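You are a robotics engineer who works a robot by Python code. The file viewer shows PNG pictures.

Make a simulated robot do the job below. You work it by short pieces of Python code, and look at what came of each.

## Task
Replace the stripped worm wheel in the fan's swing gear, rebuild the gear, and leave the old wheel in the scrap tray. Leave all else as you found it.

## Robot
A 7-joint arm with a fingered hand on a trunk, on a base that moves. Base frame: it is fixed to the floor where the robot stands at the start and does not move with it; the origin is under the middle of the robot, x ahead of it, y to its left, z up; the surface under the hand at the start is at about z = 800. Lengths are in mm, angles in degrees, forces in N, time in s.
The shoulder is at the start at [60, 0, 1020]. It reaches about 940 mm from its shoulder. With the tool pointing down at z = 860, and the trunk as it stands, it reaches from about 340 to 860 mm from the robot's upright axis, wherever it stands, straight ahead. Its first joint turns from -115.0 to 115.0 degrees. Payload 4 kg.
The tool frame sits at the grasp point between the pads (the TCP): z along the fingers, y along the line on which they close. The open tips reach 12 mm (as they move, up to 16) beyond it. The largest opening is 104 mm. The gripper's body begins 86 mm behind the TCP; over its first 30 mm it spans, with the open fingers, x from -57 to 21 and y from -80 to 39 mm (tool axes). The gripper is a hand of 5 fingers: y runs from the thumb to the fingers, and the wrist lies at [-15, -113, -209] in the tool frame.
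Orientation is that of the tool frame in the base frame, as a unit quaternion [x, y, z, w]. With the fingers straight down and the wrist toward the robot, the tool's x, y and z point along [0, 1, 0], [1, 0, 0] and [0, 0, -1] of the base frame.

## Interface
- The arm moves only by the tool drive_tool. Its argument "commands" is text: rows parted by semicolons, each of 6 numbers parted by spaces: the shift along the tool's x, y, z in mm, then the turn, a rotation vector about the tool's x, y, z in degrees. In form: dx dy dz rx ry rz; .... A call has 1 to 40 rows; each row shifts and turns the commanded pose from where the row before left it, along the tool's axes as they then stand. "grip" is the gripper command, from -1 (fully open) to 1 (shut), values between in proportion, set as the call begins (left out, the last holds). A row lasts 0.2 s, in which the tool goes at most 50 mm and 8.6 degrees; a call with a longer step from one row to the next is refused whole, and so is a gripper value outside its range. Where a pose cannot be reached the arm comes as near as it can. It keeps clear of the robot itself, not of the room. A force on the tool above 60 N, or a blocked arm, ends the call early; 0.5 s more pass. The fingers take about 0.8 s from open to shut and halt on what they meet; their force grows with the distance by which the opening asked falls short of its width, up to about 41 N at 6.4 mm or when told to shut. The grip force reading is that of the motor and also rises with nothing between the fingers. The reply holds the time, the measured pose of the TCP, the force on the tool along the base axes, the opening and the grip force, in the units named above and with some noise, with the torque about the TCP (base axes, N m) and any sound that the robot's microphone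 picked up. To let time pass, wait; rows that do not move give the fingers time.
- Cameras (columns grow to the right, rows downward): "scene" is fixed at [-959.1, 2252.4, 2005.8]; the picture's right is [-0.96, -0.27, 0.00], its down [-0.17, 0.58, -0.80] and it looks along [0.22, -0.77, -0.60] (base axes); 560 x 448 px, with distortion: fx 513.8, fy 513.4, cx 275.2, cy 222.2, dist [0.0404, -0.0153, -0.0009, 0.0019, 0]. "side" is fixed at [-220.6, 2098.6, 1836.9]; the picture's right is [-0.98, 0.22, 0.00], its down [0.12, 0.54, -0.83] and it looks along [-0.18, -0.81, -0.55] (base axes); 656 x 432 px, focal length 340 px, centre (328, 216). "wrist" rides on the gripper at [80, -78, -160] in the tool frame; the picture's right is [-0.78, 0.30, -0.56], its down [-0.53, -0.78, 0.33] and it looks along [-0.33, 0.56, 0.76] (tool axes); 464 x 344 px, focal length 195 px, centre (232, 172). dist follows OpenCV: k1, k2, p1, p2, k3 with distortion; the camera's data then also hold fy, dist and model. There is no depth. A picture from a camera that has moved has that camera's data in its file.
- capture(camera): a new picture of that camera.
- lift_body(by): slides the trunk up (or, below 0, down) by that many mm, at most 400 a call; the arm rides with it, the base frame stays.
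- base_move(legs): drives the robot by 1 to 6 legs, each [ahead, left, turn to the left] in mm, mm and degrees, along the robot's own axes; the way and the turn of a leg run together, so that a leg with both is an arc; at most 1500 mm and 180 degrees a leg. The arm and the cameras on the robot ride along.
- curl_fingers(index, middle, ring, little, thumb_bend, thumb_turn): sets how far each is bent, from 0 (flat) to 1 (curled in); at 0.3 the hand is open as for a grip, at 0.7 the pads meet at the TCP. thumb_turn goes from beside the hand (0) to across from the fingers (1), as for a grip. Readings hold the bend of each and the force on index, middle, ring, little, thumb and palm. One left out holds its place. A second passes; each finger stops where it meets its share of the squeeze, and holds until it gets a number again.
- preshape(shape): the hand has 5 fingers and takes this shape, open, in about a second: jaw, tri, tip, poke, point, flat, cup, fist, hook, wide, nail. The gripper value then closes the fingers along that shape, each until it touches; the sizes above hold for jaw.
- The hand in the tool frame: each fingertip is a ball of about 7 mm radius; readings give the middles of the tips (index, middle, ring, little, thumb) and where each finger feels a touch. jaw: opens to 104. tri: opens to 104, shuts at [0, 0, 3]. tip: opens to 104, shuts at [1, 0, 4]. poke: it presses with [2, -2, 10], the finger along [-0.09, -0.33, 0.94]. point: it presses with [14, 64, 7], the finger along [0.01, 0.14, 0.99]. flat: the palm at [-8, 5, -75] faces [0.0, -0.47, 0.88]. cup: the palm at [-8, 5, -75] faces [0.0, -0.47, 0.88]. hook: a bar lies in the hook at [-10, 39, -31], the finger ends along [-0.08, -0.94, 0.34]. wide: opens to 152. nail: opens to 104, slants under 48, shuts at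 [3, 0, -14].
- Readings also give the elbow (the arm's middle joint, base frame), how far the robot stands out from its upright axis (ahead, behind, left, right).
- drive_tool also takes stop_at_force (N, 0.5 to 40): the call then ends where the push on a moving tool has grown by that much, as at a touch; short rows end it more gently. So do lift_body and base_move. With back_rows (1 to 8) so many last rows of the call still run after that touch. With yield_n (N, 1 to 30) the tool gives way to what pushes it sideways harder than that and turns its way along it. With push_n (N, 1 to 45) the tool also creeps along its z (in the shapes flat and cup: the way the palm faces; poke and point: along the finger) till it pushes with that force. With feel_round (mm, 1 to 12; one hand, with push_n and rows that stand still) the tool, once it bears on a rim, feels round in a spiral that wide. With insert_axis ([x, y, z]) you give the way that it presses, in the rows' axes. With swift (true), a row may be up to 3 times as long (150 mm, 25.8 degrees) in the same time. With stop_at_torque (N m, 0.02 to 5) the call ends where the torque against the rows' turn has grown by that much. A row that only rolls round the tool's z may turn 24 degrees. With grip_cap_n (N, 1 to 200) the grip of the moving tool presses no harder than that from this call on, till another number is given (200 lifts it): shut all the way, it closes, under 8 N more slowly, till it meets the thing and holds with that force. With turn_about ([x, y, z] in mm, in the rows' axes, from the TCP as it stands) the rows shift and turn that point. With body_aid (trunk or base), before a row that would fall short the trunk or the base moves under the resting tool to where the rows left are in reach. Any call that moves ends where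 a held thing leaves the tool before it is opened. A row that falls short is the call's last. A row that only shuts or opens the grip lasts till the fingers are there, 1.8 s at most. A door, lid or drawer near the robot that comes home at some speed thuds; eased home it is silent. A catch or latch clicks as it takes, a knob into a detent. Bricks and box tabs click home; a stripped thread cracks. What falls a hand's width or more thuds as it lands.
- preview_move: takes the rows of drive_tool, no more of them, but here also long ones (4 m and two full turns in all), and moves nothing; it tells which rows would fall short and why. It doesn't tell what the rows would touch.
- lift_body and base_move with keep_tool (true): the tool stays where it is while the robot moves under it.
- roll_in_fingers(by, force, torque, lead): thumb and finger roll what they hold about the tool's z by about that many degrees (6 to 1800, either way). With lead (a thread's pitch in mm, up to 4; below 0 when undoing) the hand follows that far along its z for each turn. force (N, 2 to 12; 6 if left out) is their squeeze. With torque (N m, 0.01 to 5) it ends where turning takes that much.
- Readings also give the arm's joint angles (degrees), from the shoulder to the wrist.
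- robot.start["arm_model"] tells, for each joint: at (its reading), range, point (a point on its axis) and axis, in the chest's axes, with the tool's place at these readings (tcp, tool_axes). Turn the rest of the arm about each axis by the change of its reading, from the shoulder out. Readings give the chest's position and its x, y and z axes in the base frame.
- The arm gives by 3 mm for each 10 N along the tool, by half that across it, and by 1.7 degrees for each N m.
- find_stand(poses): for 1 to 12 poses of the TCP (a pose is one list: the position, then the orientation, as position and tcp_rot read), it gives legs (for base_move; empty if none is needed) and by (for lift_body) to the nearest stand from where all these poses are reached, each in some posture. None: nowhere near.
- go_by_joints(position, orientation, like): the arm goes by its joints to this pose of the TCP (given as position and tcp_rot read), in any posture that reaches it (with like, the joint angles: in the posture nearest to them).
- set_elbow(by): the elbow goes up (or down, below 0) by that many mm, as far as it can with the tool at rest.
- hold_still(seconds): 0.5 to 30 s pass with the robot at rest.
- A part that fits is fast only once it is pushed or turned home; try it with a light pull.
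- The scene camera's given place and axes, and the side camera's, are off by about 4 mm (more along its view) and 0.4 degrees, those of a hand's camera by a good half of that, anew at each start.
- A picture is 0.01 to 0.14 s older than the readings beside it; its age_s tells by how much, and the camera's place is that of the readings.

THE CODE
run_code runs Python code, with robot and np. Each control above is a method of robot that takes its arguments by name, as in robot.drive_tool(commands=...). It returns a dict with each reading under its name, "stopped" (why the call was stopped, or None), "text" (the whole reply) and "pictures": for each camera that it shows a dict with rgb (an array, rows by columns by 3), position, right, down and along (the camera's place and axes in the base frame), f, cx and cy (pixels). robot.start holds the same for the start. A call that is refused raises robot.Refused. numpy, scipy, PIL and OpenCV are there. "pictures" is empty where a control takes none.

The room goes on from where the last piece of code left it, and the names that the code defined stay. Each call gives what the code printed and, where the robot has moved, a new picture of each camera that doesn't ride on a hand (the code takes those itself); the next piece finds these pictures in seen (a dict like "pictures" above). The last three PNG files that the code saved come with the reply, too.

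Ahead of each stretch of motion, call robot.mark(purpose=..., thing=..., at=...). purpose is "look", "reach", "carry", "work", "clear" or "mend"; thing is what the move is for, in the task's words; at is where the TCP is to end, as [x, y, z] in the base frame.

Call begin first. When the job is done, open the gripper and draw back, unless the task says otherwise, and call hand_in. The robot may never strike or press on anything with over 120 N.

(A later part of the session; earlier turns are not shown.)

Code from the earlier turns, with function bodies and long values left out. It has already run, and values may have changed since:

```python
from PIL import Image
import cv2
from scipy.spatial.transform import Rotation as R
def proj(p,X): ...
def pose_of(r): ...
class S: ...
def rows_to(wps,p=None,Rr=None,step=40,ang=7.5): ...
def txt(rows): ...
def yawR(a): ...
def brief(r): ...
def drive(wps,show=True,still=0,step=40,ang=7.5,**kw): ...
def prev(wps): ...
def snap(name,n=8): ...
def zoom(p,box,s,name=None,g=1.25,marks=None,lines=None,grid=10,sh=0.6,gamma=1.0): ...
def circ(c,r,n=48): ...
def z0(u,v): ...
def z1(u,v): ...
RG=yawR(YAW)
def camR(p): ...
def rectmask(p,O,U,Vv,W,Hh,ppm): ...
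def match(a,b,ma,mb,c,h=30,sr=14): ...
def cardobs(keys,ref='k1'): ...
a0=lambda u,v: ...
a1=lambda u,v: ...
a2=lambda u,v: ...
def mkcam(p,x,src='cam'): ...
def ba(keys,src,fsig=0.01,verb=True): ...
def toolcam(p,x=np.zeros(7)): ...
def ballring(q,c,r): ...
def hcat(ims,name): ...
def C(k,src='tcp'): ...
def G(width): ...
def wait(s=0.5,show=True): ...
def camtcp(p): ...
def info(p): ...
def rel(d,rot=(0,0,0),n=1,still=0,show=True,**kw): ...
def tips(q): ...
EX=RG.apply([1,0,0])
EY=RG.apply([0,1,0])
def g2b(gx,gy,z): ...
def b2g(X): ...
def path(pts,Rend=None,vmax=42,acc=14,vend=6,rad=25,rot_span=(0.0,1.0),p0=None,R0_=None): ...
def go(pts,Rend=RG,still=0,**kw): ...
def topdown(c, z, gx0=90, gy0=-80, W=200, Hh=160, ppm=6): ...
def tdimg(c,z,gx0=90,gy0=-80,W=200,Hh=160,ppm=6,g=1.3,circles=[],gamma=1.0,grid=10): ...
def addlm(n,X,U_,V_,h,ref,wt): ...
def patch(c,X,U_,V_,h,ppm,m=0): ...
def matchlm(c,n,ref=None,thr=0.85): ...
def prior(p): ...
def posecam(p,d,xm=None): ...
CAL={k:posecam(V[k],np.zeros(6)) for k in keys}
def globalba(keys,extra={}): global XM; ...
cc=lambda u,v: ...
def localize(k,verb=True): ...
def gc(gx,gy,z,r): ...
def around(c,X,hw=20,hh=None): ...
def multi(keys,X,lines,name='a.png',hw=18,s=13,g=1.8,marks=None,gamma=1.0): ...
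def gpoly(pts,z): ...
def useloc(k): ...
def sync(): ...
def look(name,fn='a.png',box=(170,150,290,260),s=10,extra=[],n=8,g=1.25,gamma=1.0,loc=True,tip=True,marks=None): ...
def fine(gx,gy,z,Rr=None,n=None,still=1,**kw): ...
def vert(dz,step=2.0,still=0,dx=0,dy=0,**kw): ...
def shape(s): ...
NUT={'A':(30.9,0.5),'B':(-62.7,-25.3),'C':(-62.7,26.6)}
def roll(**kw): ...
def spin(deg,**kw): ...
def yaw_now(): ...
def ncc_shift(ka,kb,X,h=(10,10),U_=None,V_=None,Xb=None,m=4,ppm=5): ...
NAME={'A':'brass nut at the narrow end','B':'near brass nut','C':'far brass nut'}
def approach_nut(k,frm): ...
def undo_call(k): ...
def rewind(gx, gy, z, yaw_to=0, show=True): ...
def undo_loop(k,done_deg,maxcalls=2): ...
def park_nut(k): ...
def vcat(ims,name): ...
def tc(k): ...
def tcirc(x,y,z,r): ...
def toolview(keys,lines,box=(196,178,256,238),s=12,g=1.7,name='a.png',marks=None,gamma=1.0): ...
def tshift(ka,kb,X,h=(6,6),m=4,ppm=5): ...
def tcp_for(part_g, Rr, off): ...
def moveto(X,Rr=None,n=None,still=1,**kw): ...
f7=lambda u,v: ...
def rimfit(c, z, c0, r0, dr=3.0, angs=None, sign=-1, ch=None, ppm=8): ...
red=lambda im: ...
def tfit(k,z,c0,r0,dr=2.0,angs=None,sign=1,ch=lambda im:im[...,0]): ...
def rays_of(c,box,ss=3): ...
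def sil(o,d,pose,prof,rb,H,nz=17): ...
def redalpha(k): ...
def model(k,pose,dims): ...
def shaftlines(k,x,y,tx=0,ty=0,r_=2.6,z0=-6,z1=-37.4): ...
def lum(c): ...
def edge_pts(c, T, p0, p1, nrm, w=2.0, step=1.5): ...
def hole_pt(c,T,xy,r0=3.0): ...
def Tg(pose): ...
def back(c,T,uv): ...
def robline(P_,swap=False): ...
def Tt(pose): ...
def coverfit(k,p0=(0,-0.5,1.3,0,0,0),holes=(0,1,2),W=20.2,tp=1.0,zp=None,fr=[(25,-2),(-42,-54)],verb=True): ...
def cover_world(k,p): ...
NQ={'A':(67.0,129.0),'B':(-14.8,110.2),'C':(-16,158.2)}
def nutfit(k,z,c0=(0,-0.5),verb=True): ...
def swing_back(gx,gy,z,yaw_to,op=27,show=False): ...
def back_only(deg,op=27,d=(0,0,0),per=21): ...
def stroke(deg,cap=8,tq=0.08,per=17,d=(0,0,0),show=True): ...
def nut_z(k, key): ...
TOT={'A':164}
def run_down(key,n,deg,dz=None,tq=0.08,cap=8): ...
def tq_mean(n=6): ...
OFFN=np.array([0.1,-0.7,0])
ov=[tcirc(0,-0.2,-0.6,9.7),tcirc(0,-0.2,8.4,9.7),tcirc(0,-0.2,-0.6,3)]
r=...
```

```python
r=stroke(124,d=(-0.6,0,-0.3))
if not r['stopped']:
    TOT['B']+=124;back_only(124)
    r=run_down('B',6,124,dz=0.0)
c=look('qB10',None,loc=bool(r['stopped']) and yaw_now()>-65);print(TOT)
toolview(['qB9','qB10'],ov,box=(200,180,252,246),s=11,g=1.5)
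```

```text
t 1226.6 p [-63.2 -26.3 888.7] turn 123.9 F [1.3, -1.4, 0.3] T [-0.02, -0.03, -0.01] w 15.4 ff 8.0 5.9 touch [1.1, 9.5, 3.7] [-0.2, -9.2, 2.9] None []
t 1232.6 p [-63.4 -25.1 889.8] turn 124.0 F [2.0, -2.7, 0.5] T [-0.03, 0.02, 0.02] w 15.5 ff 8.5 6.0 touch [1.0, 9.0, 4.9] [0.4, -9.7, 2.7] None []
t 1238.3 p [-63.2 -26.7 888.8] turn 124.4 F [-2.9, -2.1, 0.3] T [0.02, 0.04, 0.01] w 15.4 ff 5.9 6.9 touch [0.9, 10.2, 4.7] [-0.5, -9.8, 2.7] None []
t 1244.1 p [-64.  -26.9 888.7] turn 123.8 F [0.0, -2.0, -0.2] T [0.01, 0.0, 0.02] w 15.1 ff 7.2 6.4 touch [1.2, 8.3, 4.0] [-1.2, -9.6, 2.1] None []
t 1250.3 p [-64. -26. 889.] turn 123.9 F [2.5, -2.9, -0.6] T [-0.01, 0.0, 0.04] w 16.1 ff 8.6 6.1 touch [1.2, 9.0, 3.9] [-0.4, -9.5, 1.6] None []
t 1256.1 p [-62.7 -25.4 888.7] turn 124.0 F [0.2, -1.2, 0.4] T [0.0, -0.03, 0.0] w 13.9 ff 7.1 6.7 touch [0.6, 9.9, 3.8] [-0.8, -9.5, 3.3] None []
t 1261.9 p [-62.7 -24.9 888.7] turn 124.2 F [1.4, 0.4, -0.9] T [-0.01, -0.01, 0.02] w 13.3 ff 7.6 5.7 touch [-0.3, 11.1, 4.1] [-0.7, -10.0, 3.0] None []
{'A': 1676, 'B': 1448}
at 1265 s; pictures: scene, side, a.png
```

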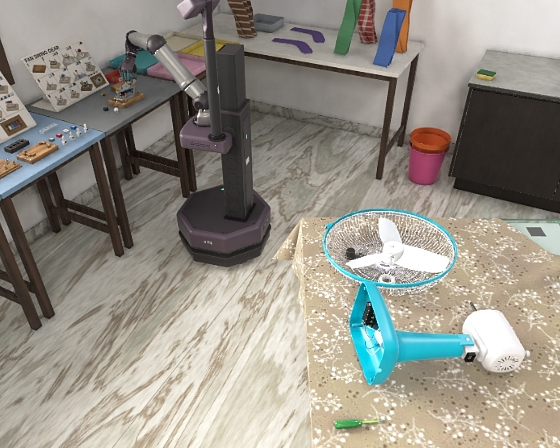

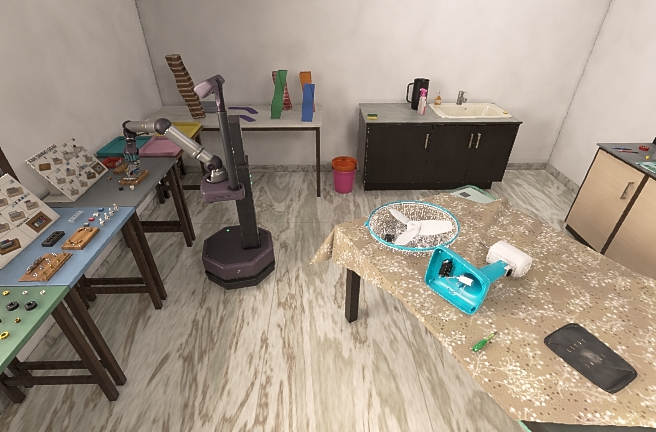

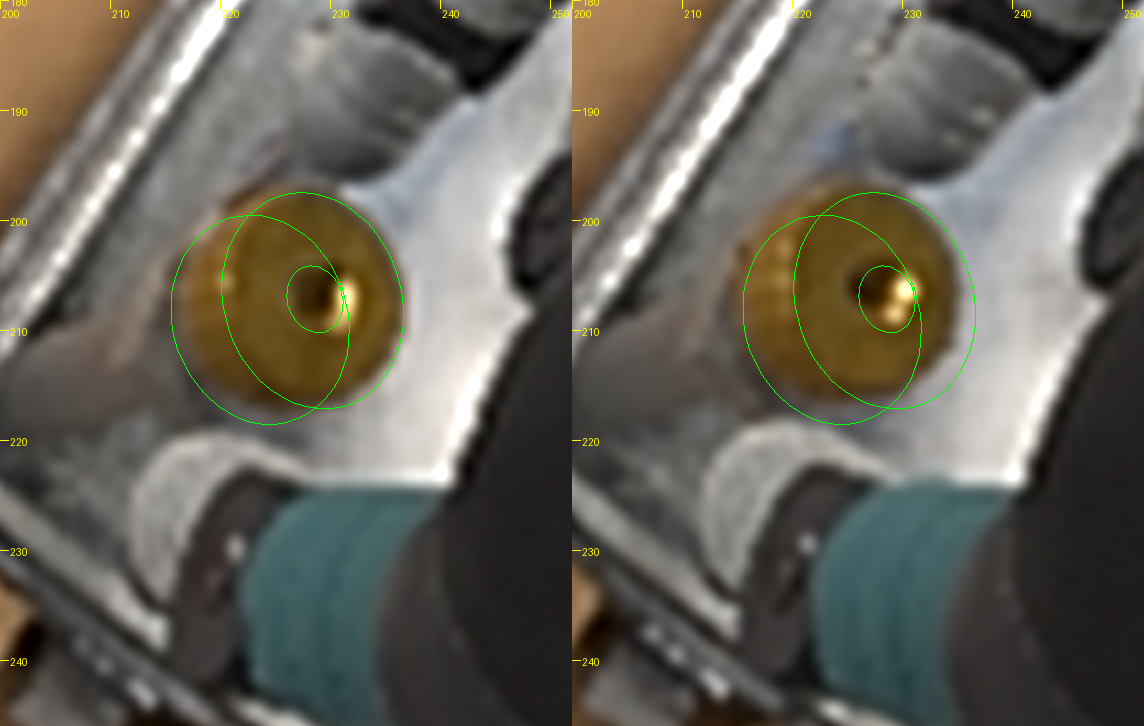

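```python
r=stroke(124,d=(0.4,0.6,0))
if not r['stopped']:
    TOT['B']+=124;back_only(124)
    r=run_down('B',3,124,dz=0.0)
c=look('qB11',None,loc=yaw_now()>-65);print(TOT,yaw_now())
toolview(['qB10','qB11'],ov,box=(200,180,252,246),s=11,g=1.5)
```

```text
t 1268.1 p [-62.5 -26.3 889.7] turn 123.8 F [-0.3, -2.8, 0.3] T [-0.03, -0.02, 0.01] w 15.4 ff 7.4 6.3 touch [0.5, 9.8, 5.0] [0.9, -9.9, 2.2] None []
t 1273.9 p [-62.4 -25.5 888.3] turn 113.0 F [1.3, -0.4, 1.8] T [-0.07, -0.03, 0.1] w 12.4 ff 9.5 7.9 touch [0.0, 9.9, 4.3] [0.3, -9.4, 3.4] stopped in row 9: the torque grew by the amount asked; the commanded pose is now the measured one []
   loc qB11 n 19 near 14 d [-0.05  0.2   0.45  0.01  0.01 -1.8 ] rms 0.27 TCP(g) [-62.22 -25.54 888.75] tilt(g) [ 0.12  0.51 14.98]
{'A': 1676, 'B': 1572} 13.12729757378842
at 1274 s; pictures: scene, side, a.png
```

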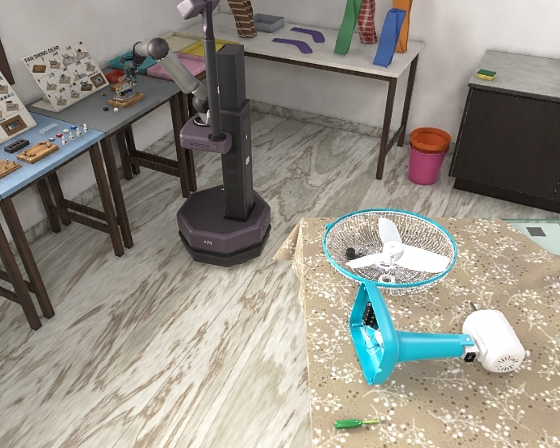

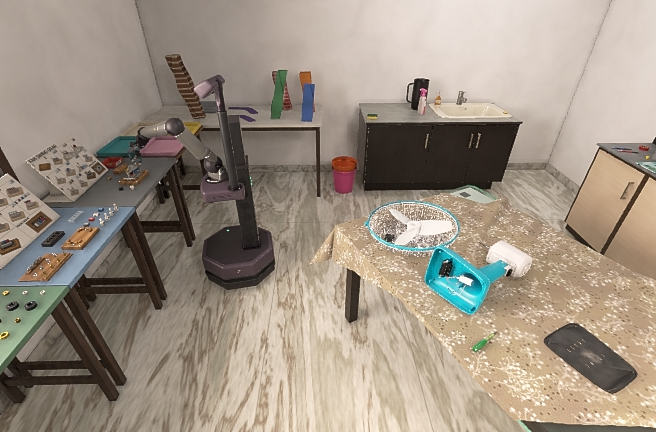

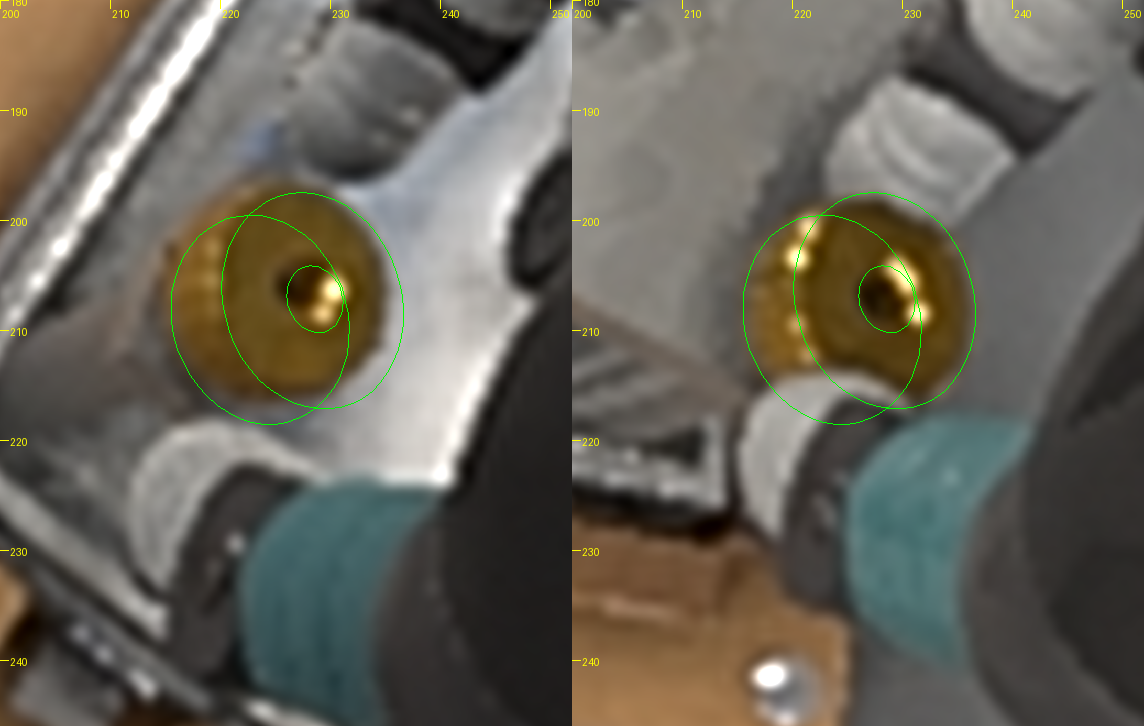

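```python
r=stroke(15,cap=11.5,tq=0.1,per=3)
tq_mean(3)
c=look('qB12',None)
ims=[tdimg(CAL[k],889,gx0=-45,gy0=-43,W=34,Hh=34,ppm=12,g=1.5,circles=[(*NUT['B'],9.7),(*NUT['B'],3)]) for k in('nB1','qB11','qB12')]
hcat(ims,'a.png')
```

```text
t 1275.8 p [-60.3 -24.9 889. ] turn 13.6 F [1.3, 1.2, 0.0] T [0.01, 0.01, 0.05] w 14.2 ff 11.3 8.7 touch [0.5, 9.3, 3.8] [1.8, -9.8, 2.7] None []
Tz [0.06 0.06 0.08] mean [ 0.01 -0.    0.07] ff [11.1, 0.1, 0.1, 0.0, 9.2, 0.1] tips [1.8, 13.0, 3.9] [2.2, -14.7, 2.7] [[0.2, 8.4, 3.4], None, None, None, [0.5, -9.2, 3.1]]
   loc qB12 n 17 near 15 d [ 0.61 -0.59 -0.04  0.01  0.   -0.03] rms 0.25 TCP(g) [-60.53 -24.17 888.96] tilt(g) [ 0.24  0.6  26.81]
at 1277 s; pictures: scene, side, a.png
```

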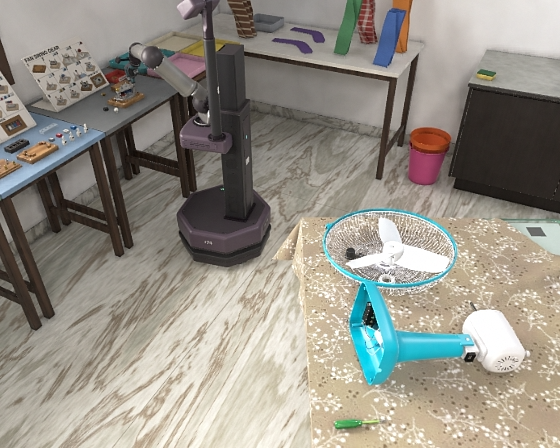

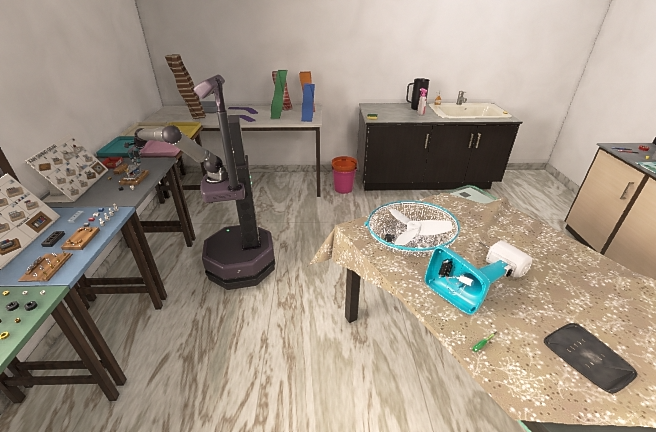

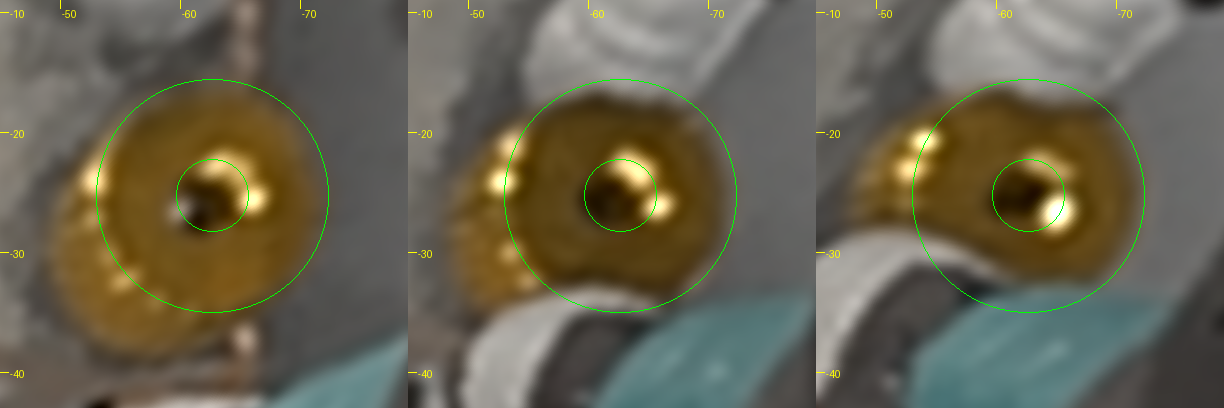

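```python
r=swing_back(-62.7,-25.1,888.9,-25,show=True)
c=look('qB13',None)
e=np.array([-62.8,-25.0,888.7])-b2g(c['tcp'][0]);print(e)
d=c['tcp'][1].inv().apply(EX*e[0]+EY*e[1]+[0,0,e[2]])
r=stroke(40,cap=11,tq=0.13,per=4,d=tuple(d) if np.abs(e).max()>0.6 else (0,0,0))
tq_mean(4)
c=look('qB14',None)
toolview(['nB1','qB13','qB14'],ov,box=(204,184,248,232),s=11,g=1.5)
```

```text
t 1279.7 p [ 549.1 -153.9  889.1] rot [-0.08 -0.08 13.97] F [0.7, 0.4, 0.6] T [0.01, 0.05, 0.02] w 27.0 gf 0.1 ff [0.1, 0.1, 0.0, 0.1, 0.1, 0.1] stop: None
    ["joints allow a turn about the tool's z of: [60.0, -100.0]"]
   loc qB13 n 41 near 13 d [-0.48 -1.24 -0.48 -0.03  0.13 -0.45] rms 0.23 TCP(g) [-64.52 -26.16 888.62] tilt(g) [  0.14  -0.18 -24.46]
[1.72 1.16 0.08]
t 1282.7 p [-62.7 -27.  889.1] turn 39.8 F [2.5, -0.5, 0.4] T [0.02, -0.02, 0.12] w 12.4 ff 13.3 10.0 touch [-0.2, 10.5, 4.9] [-1.0, -10.6, 3.2] None []
Tz [0.09 0.1  0.11 0.12] mean [-0.01 -0.05  0.1 ] ff [13.0, 0.0, 0.1, 0.0, 9.5, 0.1] tips [-0.2, 12.6, 3.6] [0.5, -15.6, 2.1] [[-0.1, 10.0, 5.0], None, None, None, [1.3, -10.3, 1.9]]
   loc qB14 n 18 near 13 d [ 1.68  0.21 -0.25  0.01  0.   -0.07] rms 0.28 TCP(g) [-62.27 -25.3  888.85] tilt(g) [-0.08 -0.03 15.06]
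at 1285 s; pictures: scene, side, a.png
```

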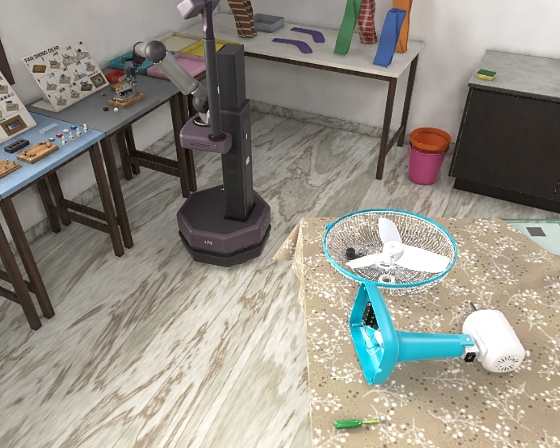

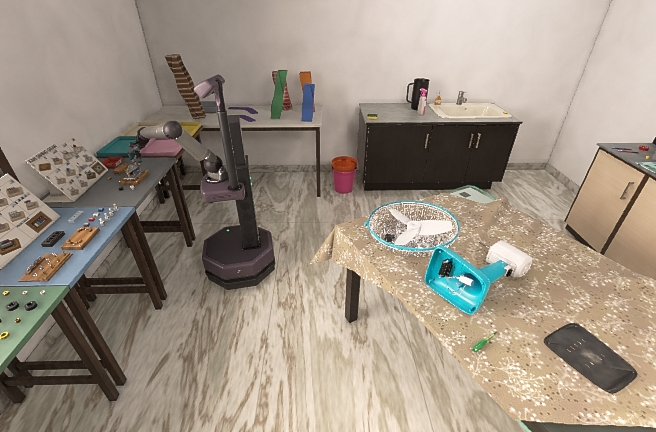

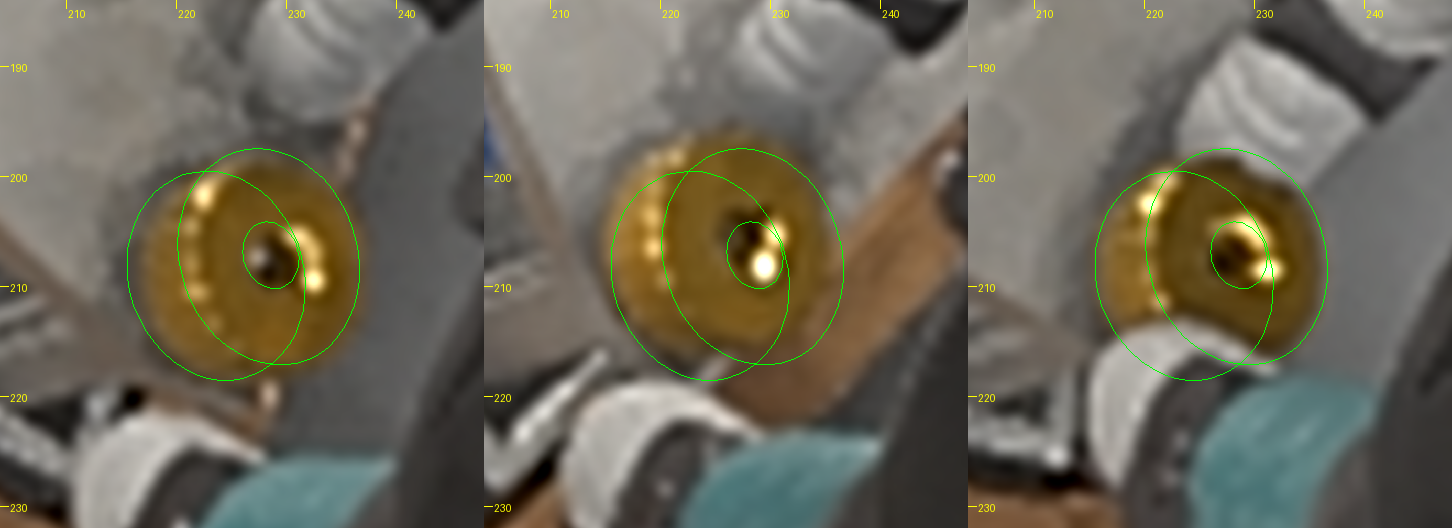

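```python
ims=[tdimg(CAL[k],888,gx0=-46,gy0=-40,W=30,Hh=30,ppm=16,g=1.5) for k in('qB11','qB12','qB14')]
ims2=[tdimg(CAL[k],888,gx0=47.5,gy0=-14,W=30,Hh=30,ppm=16,g=1.5) for k in('qA13','qA14','qA15')]
Image.fromarray(np.vstack([np.hstack([np.array(i) for i in ims]),np.hstack([np.array(i) for i in ims2])])).save('a.png')
def rimprof(k,key,z=888.3,r_=9.0):
    c=CAL[k];a=np.arange(-70,70,0.5)
    X=np.array([[g2b(NUT[key][0]+rr*np.cos(np.radians(t)),NUT[key][1]+rr*np.sin(np.radians(t)),z) for rr in np.arange(r_-0.8,r_+1.2,0.2)] for t in a])
    uv=proj(c,X).astype(np.float32)-0.5;p=cv2.remap(lum(c),uv[...,0],uv[...,1],cv2.INTER_CUBIC).max(1)
    from scipy.signal import find_peaks
    i,_=find_peaks(p,prominence=4);return a[i].tolist()
for k in('qB11','qB12','qB13','qB14'): print(k,rimprof(k,'B'))
for k in('qA13','qA14','qA15'): print(k,rimprof(k,'A'))
```

```text
qB11 [-44.0, -27.0, 8.5, 26.5]
qB12 [-29.0, 14.5, 29.0]
qB13 [-60.0, -43.5, -7.0, 44.5]
qB14 [-38.0, -23.5, 15.5, 30.0]
qA13 [-59.0, -37.5, -23.0, -1.5, 19.0, 33.0]
qA14 [-60.0, -45.0, -21.5, -5.0, 31.0, 66.5]
qA15 [-59.0, -40.5, -20.5, 2.0, 17.5]
at 1285 s; pictures: a.png
```

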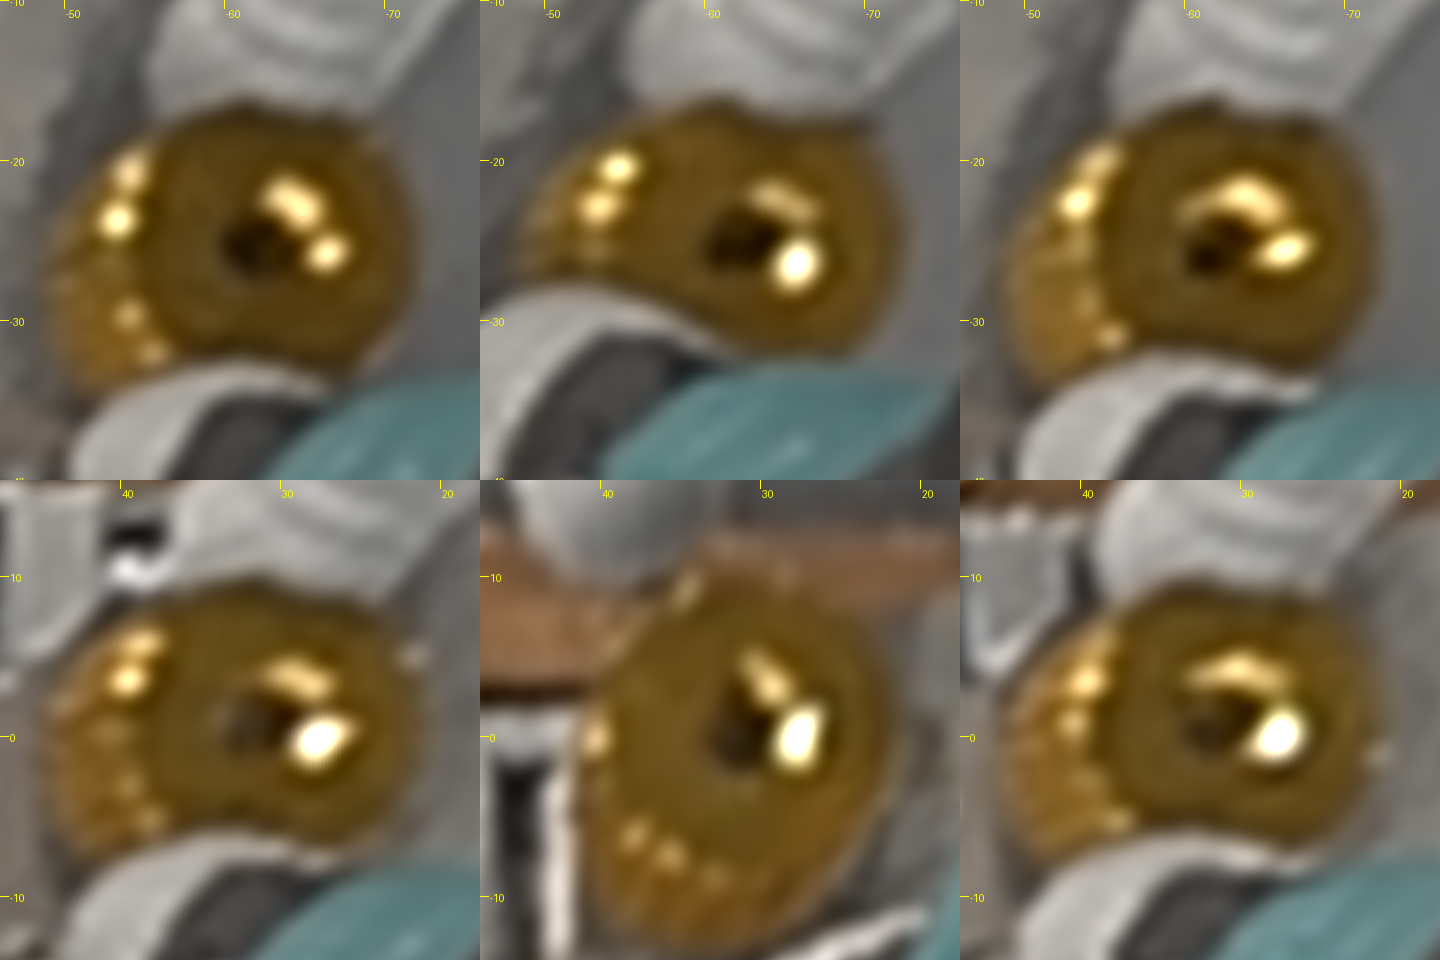

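```python
r=rel([0,0,0],rot=(0,0,9),n=3,still=1)
ts=[r['wrist_torque'][2]]
tq_mean(3)
c=look('qB15',None)
ims=[tdimg(CAL[k],888,gx0=-46,gy0=-40,W=30,Hh=30,ppm=16,g=1.5) for k in('qB11','qB14','qB15')]
hcat(ims,'a.png')
for k in('qB14','qB15'): print(k,rimprof(k,'B'))
toolview(['qB14','qB15'],[],box=(210,192,242,222),s=18,g=1.5,name='b.png')
```

```text
t 1286.1 p [ 548.5 -153.3  889.3] rot [ -0.25  -0.08 -34.46] F [0.6, -3.1, -0.1] T [-0.01, 0.01, 0.11] w 13.2 gf 10.5 ff [11.3, 0.0, 0.0, 0.0, 9.9, 0.0] stop: None
    ['touch: [[-0.7, 8.4, 4.2], -, -, -, [1.3, -11.3, 2.9]]', "joints allow a turn about the tool's z of: [10.0, -150.0]"]
   tips [-0.2, 12.6, 3.6] [-7.8, -1.6, -59.2] [0.0, -16.4, 2.8]
Tz [0.1  0.09 0.1 ] mean [ 0.01 -0.02  0.1 ] ff [11.2, 0.0, 0.0, 0.1, 9.9, 0.0] tips [-0.2, 12.6, 3.6] [0.0, -16.4, 2.8] [[0.1, 8.7, 4.2], None, None, None, [0.3, -10.8, 3.0]]
   loc qB15 n 20 near 17 d [ 1.88  0.3  -0.38  0.01 -0.01 -0.02] rms 0.4 TCP(g) [-62.07 -24.73 888.92] tilt(g) [-0.16 -0.11 23.78]
qB14 [-38.0, -23.5, 15.5, 30.0]
qB15 [-53.5, -32.0, -12.5, 10.5, 20.5, 35.5]
at 1288 s; pictures: scene, side, a.png, b.png
```

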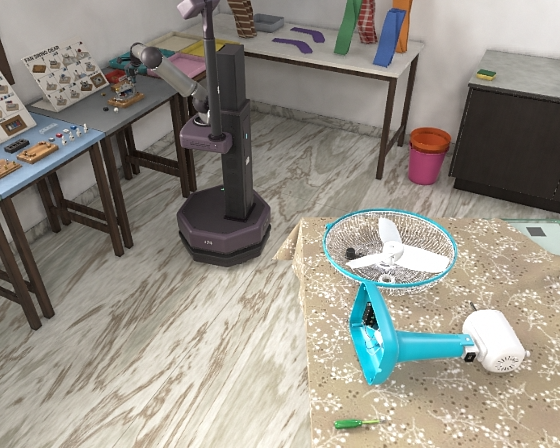

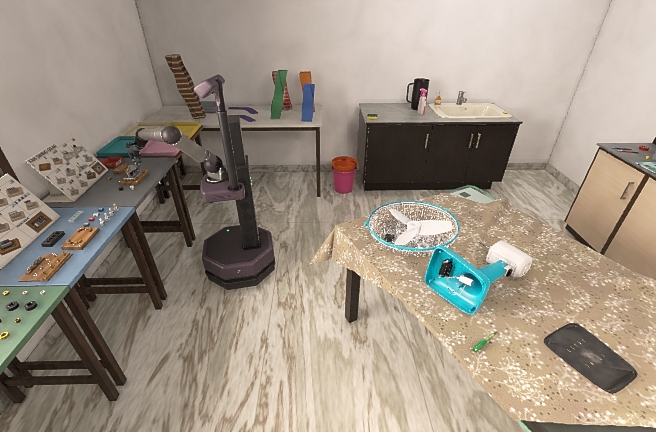

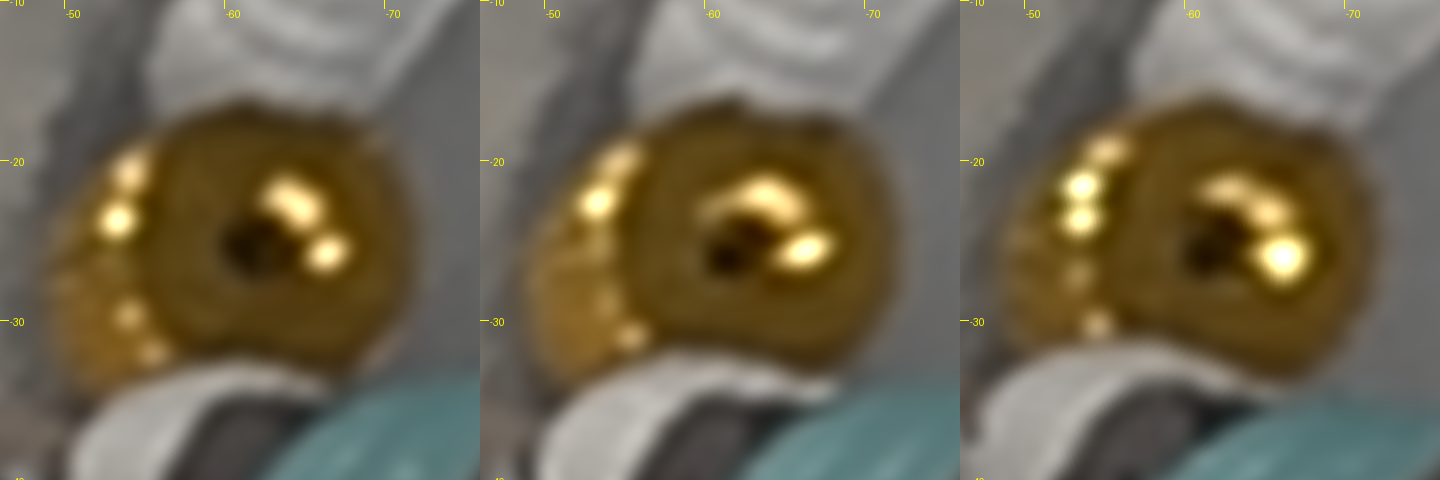

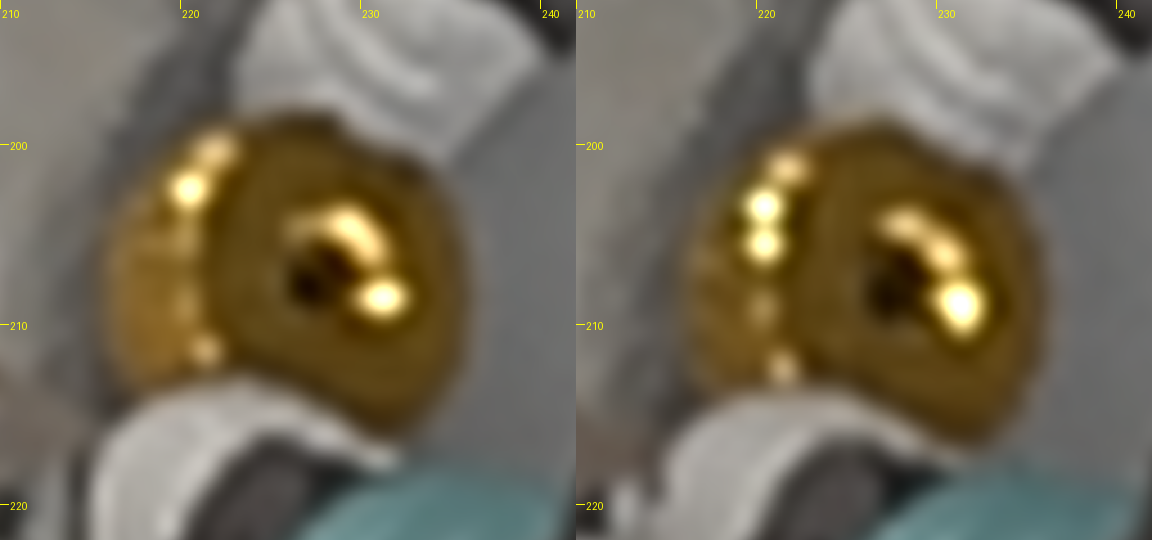

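```python
for cp in (7,4):
    r=rel([0,0,0],still=1,grip=1,grip_cap_n=cp,show=False)
    print(cp);tq_mean(6)
```

```text
7
Tz [-0.03  0.   -0.04 -0.03 -0.04 -0.01] mean [-0.   -0.01 -0.03] ff [6.6, 0.0, 0.0, 0.0, 6.6, 0.0] tips [0.8, 13.2, 4.6] [1.9, -15.2, 2.1] [[-0.2, 8.8, 3.9], None, None, None, [-1.2, -10.5, 2.7]]
4
Tz [-0.05 -0.04 -0.02 -0.01 -0.06 -0.05] mean [ 0.01 -0.02 -0.04] ff [4.3, 0.1, 0.1, 0.1, 4.2, 0.0] tips [1.3, 13.6, 4.5] [1.6, -15.6, 3.7] [[0.6, 8.6, 4.2], None, None, None, [-0.3, -9.6, 2.4]]
at 1296 s; pictures: scene, side
```

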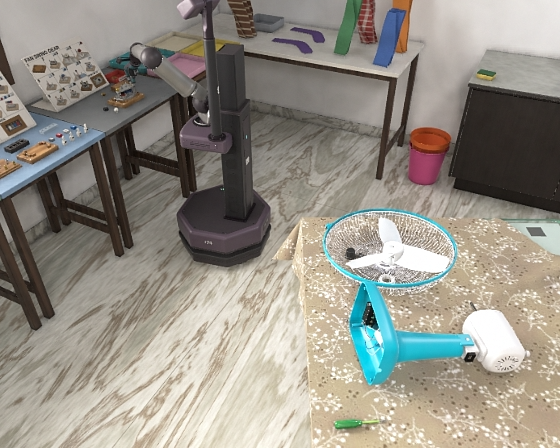

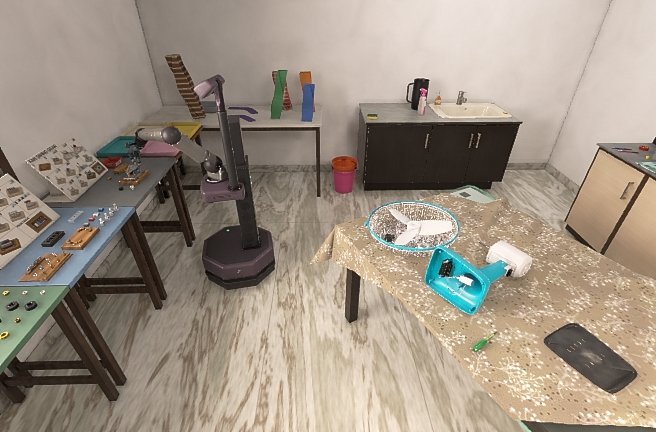

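```python
r=rel([0,0,0],rot=(0,0,9),n=3,still=0)
tq_mean(8)
c=look('qB16',None)
print(rimprof('qB16','B'))
```

```text
t 1297.1 p [ 550.9 -151.   889.2] rot [ -0.33   0.   -43.84] F [4.3, 1.9, -0.3] T [0.03, -0.06, -0.01] w 13.3 gf 4.3 ff [5.9, 0.0, 0.0, 0.1, 3.3, 0.0] stop: None
    ['touch: [[-0.9, 9.4, 3.8], -, -, -, [-2.2, -10.7, 2.6]]', "joints allow a turn about the tool's z of: [10.0, -160.0]"]
   tips [1.3, 13.6, 4.5] [-8.0, -3.1, -56.0] [-0.9, -15.6, 3.8]
Tz [ 0.    0.03  0.    0.   -0.01  0.04  0.05  0.03] mean [-0.   -0.02  0.02] ff [6.0, 0.1, 0.0, 0.1, 2.9, 0.0] tips [1.3, 13.6, 4.5] [0.3, -16.3, 1.8] [[-1.3, 9.1, 5.0], None, None, None, [-2.5, -9.6, 2.8]]
   loc qB16 n 16 near 14 d [ 0.65 -0.36 -0.04  0.02  0.   -0.03] rms 0.39 TCP(g) [-60.38 -24.06 889.26] tilt(g) [-0.13 -0.13 33.06]
[-34.5, 6.0, 23.0, 38.0]
at 1301 s; pictures: scene, side
```

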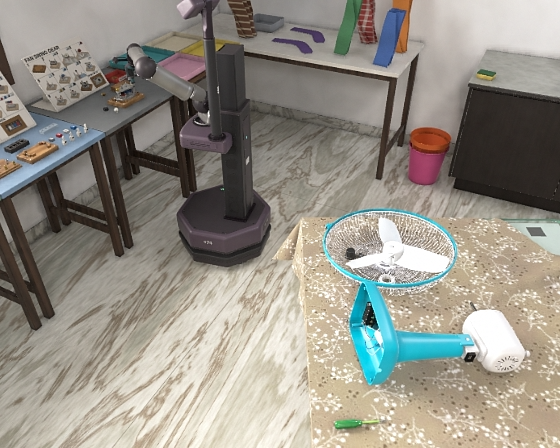

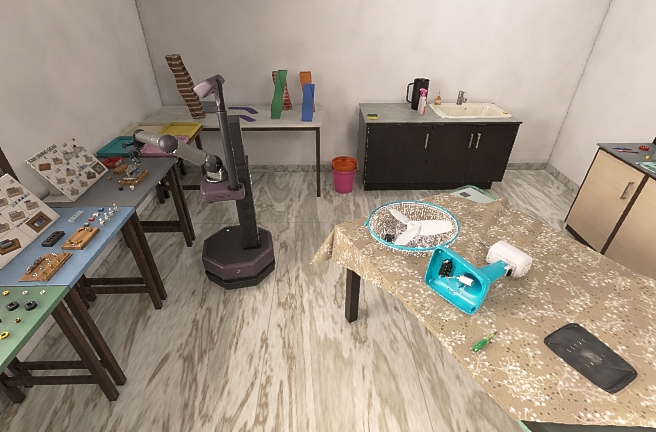

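```python
r=swing_back(-62.3,-24.7,888.9,-64,show=True)
c=look('qB17',None)
print('free');T0z=tq_mean(3)
e=np.array([-62.7,-25.3,888.7])-b2g(c['tcp'][0]);print(e)
d=c['tcp'][1].inv().apply(EX*e[0]+EY*e[1]+[0,0,e[2]])
r=stroke(74,cap=11.5,tq=0.16,per=6,d=tuple(d) if np.abs(e).max()>0.6 else (0,0,0))
tq_mean(5)
c=look('qB18',None)
print(rimprof('qB18','B'))
toolview(['qB17','qB18'],ov,box=(204,184,248,232),s=11,g=1.5)
```

```text
t 1304.7 p [ 548.6 -156.6  890.3] rot [-0.08 -0.08 53.02] F [-0.3, 0.3, -0.3] T [0.0, -0.01, 0.03] w 26.4 gf 0.0 ff [0.1, 0.1, 0.0, 0.0, 0.0, 0.0] stop: None
    ["joints allow a turn about the tool's z of: [100.0, -60.0]"]
   loc qB17 n 22 near 9 d [-0.64 -0.16 -1.05 -0.05  0.12 -0.4 ] rms 0.35 TCP(g) [-66.24 -26.51 889.25] tilt(g) [  0.14  -0.15 -63.47]
free
Tz [ 0.04 -0.01 -0.04] mean [-0.   -0.03 -0.  ] ff [0.0, 0.0, 0.0, 0.0, 0.0, 0.0] tips [0.3, 20.7, 4.6] [-0.6, -21.2, 3.2] None
[ 3.54  1.21 -0.55]
t 1311.5 p [-58.9 -24.7 887.6] turn 73.5 F [-0.2, 4.0, 0.0] T [-0.02, -0.01, 0.03] w 14.3 ff 8.7 8.9 touch [-0.7, 7.6, 3.0] [0.0, -8.8, 3.1] None []
Tz [ 0.04  0.02 -0.01  0.02 -0.02] mean [ 0.01 -0.01  0.01] ff [9.1, 0.0, 0.1, 0.0, 10.6, 0.0] tips [0.4, 8.9, 3.3] [0.8, -14.5, 3.2] [[0.8, 7.6, 2.8], None, None, None, [0.1, -9.3, 3.8]]
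   loc qB18 n 19 near 12 d [-0.42  0.4   0.12  0.01  0.02 -0.03] rms 0.19 TCP(g) [-58.4  -25.22 887.92] tilt(g) [0.21 0.14 9.86]
[-44.5, -12.5, 6.5, 22.0, 47.0]
at 1314 s; pictures: scene, side, a.png
```

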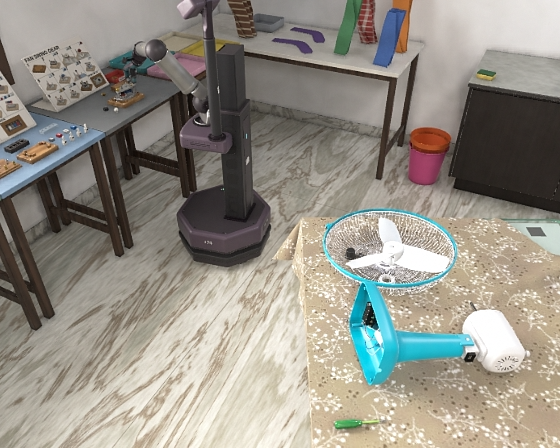

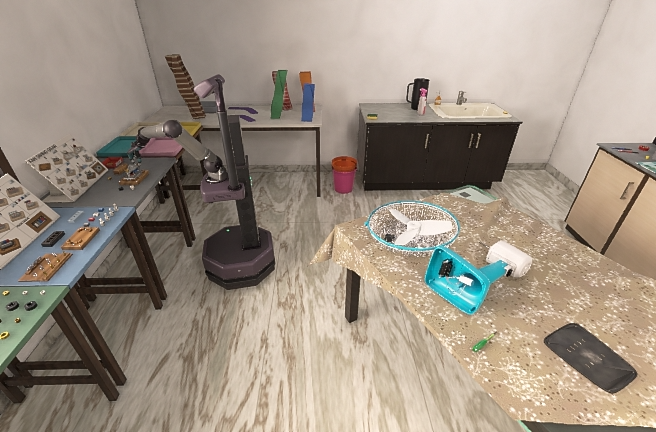

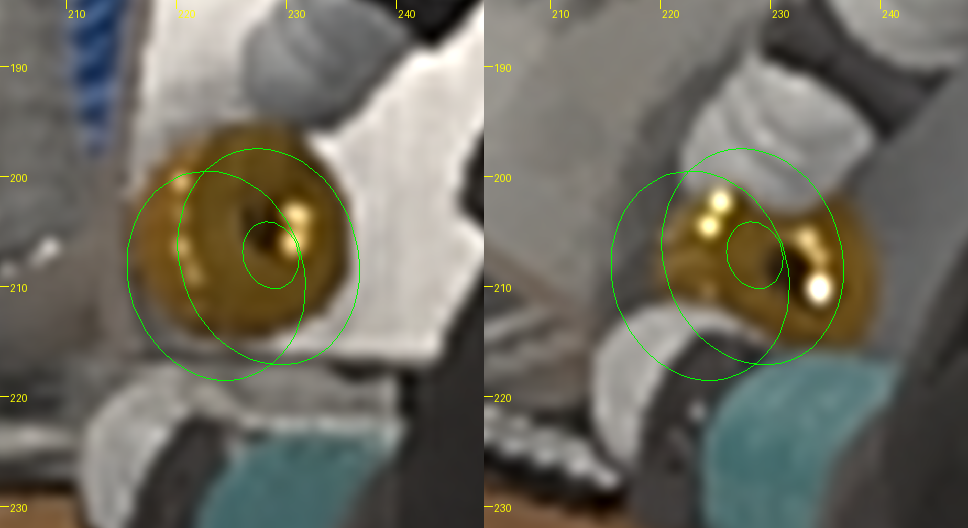

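```python
print(S.r['text'][-400:])
robot.mark(purpose='mend',thing=NAME['B'],at=g2b(*NUT['B'],888.7).round(1).tolist())
r=rel([0,0,0],still=1,grip=G(29),show=False)
c=look('qB19',None)
e=np.array([-62.5,-25.2,888.9])-b2g(c['tcp'][0]);print(e)
d=c['tcp'][1].inv().apply(EX*e[0]+EY*e[1]+[0,0,e[2]])
r=back_only(42,d=tuple(d))
c=look('qB20',None)
toolview(['qB19','qB20'],ov,box=(204,184,248,232),s=11,g=1.5)
```

```text
5, 3.2]]
touch: [[0.8, 7.6, 2.8], -, -, -, [0.1, -9.3, 3.8]]
joint angles: [-39.2, 35.5, -79.1, 101.9, -118.8, -43.5, 138.2]
elbow: [217.8, 128.3, 1190.5]
trunk travel left (down, up): [-489.0, 501.0]
robot x, y, heading: [-1.5, -2.2, -0.3]
stands out: [594.0, 276.0, 276.0, 276.0]
chest position: [0.3, 0.2, 909.3]
chest axes: [[1.0, 0.0001, -0.0013], [-0.0001, 1.0, -0.0013], [0.0013, 0.0013, 1.0]]
   loc qB19 n 20 near 13 d [ 0.37  0.02 -0.38 -0.    0.03  0.  ] rms 0.24 TCP(g) [-58.83 -24.94 888.62] tilt(g) [0.03 0.05 9.94]
[-3.67 -0.26  0.28]
   loc qB20 n 42 near 12 d [-0.94  0.52  0.1  -0.05  0.21 -0.26] rms 0.16 TCP(g) [-65.03 -25.4  888.4 ] tilt(g) [  0.15  -0.12 -31.58]
at 1317 s; pictures: scene, side, a.png
```

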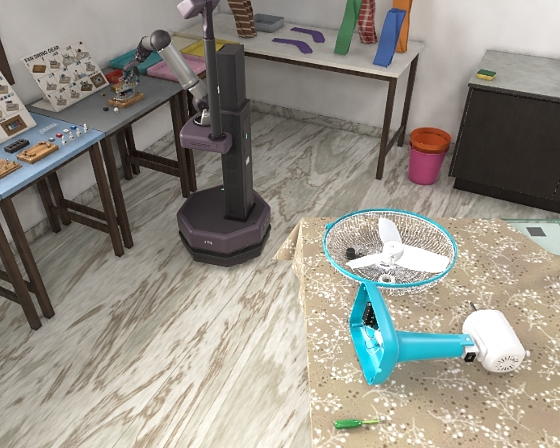

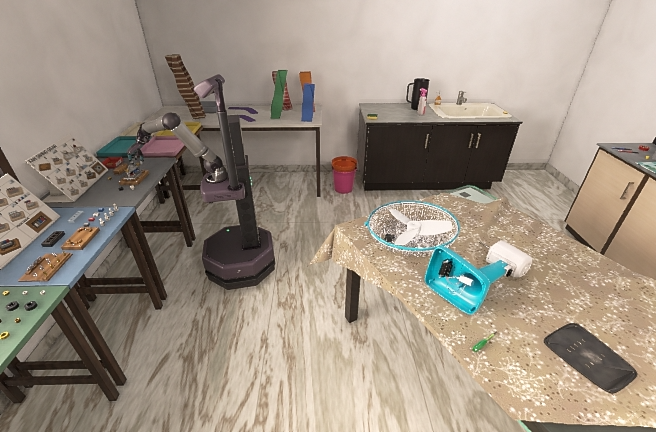

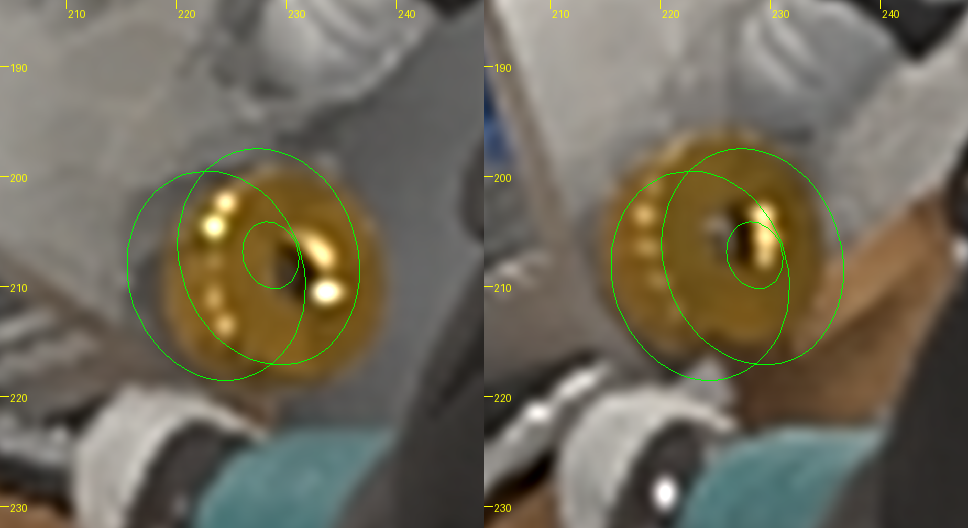

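```python
robot.mark(purpose='work',thing=NAME['B'],at=g2b(*NUT['B'],888.7).round(1).tolist())
d=c['tcp'][1].inv().apply(EX*1.4+EY*0.1+[0,0,0.3])
r=stroke(40,cap=9,tq=0.085,per=5,d=tuple(d))
tq_mean(4)
c=look('qB21',None)
toolview(['qB20','qB21'],ov,box=(204,184,248,232),s=11,g=1.5)
```

```text
t 1319.9 p [-65.4 -25.8 888.5] turn 29.7 F [-1.8, -3.7, 1.5] T [0.0, -0.01, 0.04] w 13.1 ff 7.8 9.8 touch [1.2, 9.3, 3.9] [-1.1, -8.7, 3.0] stopped in row 9: the torque grew by the amount asked; the commanded pose is now the measured one []
Tz [0.02 0.03 0.04 0.03] mean [ 0.01 -0.01  0.03] ff [7.4, 0.0, 0.1, 0.1, 11.0, 0.1] tips [-0.3, 13.6, 4.2] [-0.8, -13.5, 3.3] [[1.6, 9.8, 4.9], None, None, None, [0.9, -8.9, 2.6]]
   loc qB21 n 27 near 14 d [ 0.19 -0.51 -0.06 -0.03 -0.02 -0.11] rms 0.26 TCP(g) [-66.03 -25.69 888.54] tilt(g) [ 0.28 -0.29 -2.31]
at 1322 s; pictures: scene, side, a.png
```

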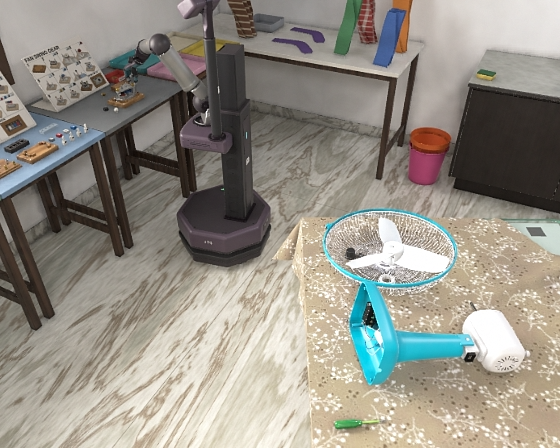

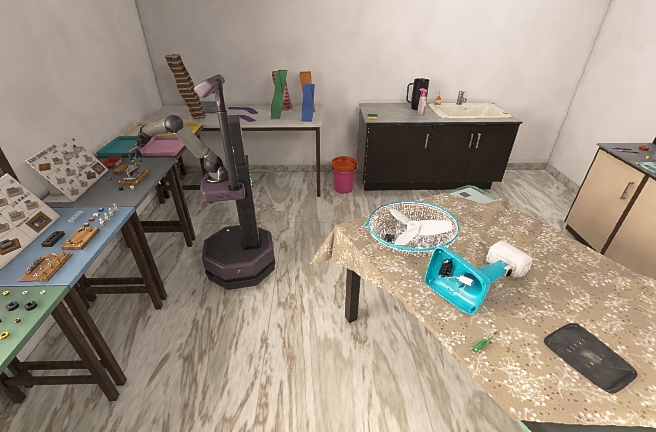

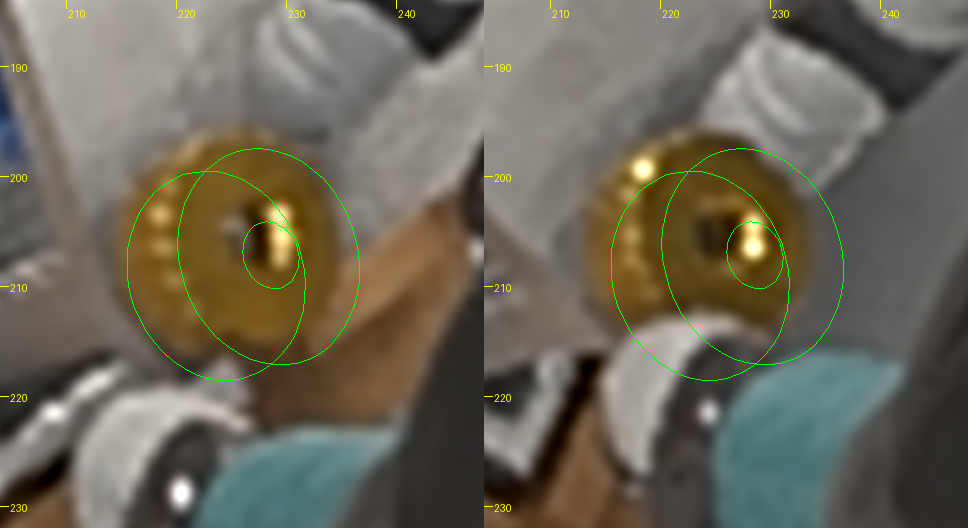

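```python
robot.mark(purpose='clear',thing=NAME['B'],at=g2b(*NUT['B'],915).round(1).tolist())
rel([0,0,0],still=0,grip=G(30),show=False)
NQ['C']=(-15.8,158.5)
robot.mark(purpose='reach',thing=NAME['C'],at=g2b(*NQ['C'],813.6).round(1).tolist())
r=go([g2b(-64,-25.5,932),g2b(*NQ['C'],900),g2b(*NQ['C'],829)],RG,rad=30,vend=4,still=1,rot_span=(0.1,0.7))
c=look('qC0','b.png',box=(195,180,255,240),s=12,g=1.5,extra=[gc(*NQ['C'],814.5,9.7)])
print(tshift('qB0','qC0',[1.2,1.2,15],h=(9,9)))
```

```text
t 1326.6 p [ 740.5 -136.7  827.7] rot [  0.24  -0.08 -10.3 ] F [0.2, 0.3, 1.3] T [-0.01, 0.02, 0.02] w 28.8 gf 0.1 ff [0.0, 0.1, 0.0, 0.0, 0.1, 0.0] stop: None
    ["joints allow a turn about the tool's z of: [20.0, -70.0]"]
   loc qC0 n 14 near 1 d [ 0.13 -0.91  0.76  0.    0.04 -0.01] rms 0.13 TCP(g) [-11.64 159.26 828.46] tilt(g) [-0.09  0.19 -0.45]
[-5.48 -1.37  0.52]
at 1327 s; pictures: scene, side, b.png
```

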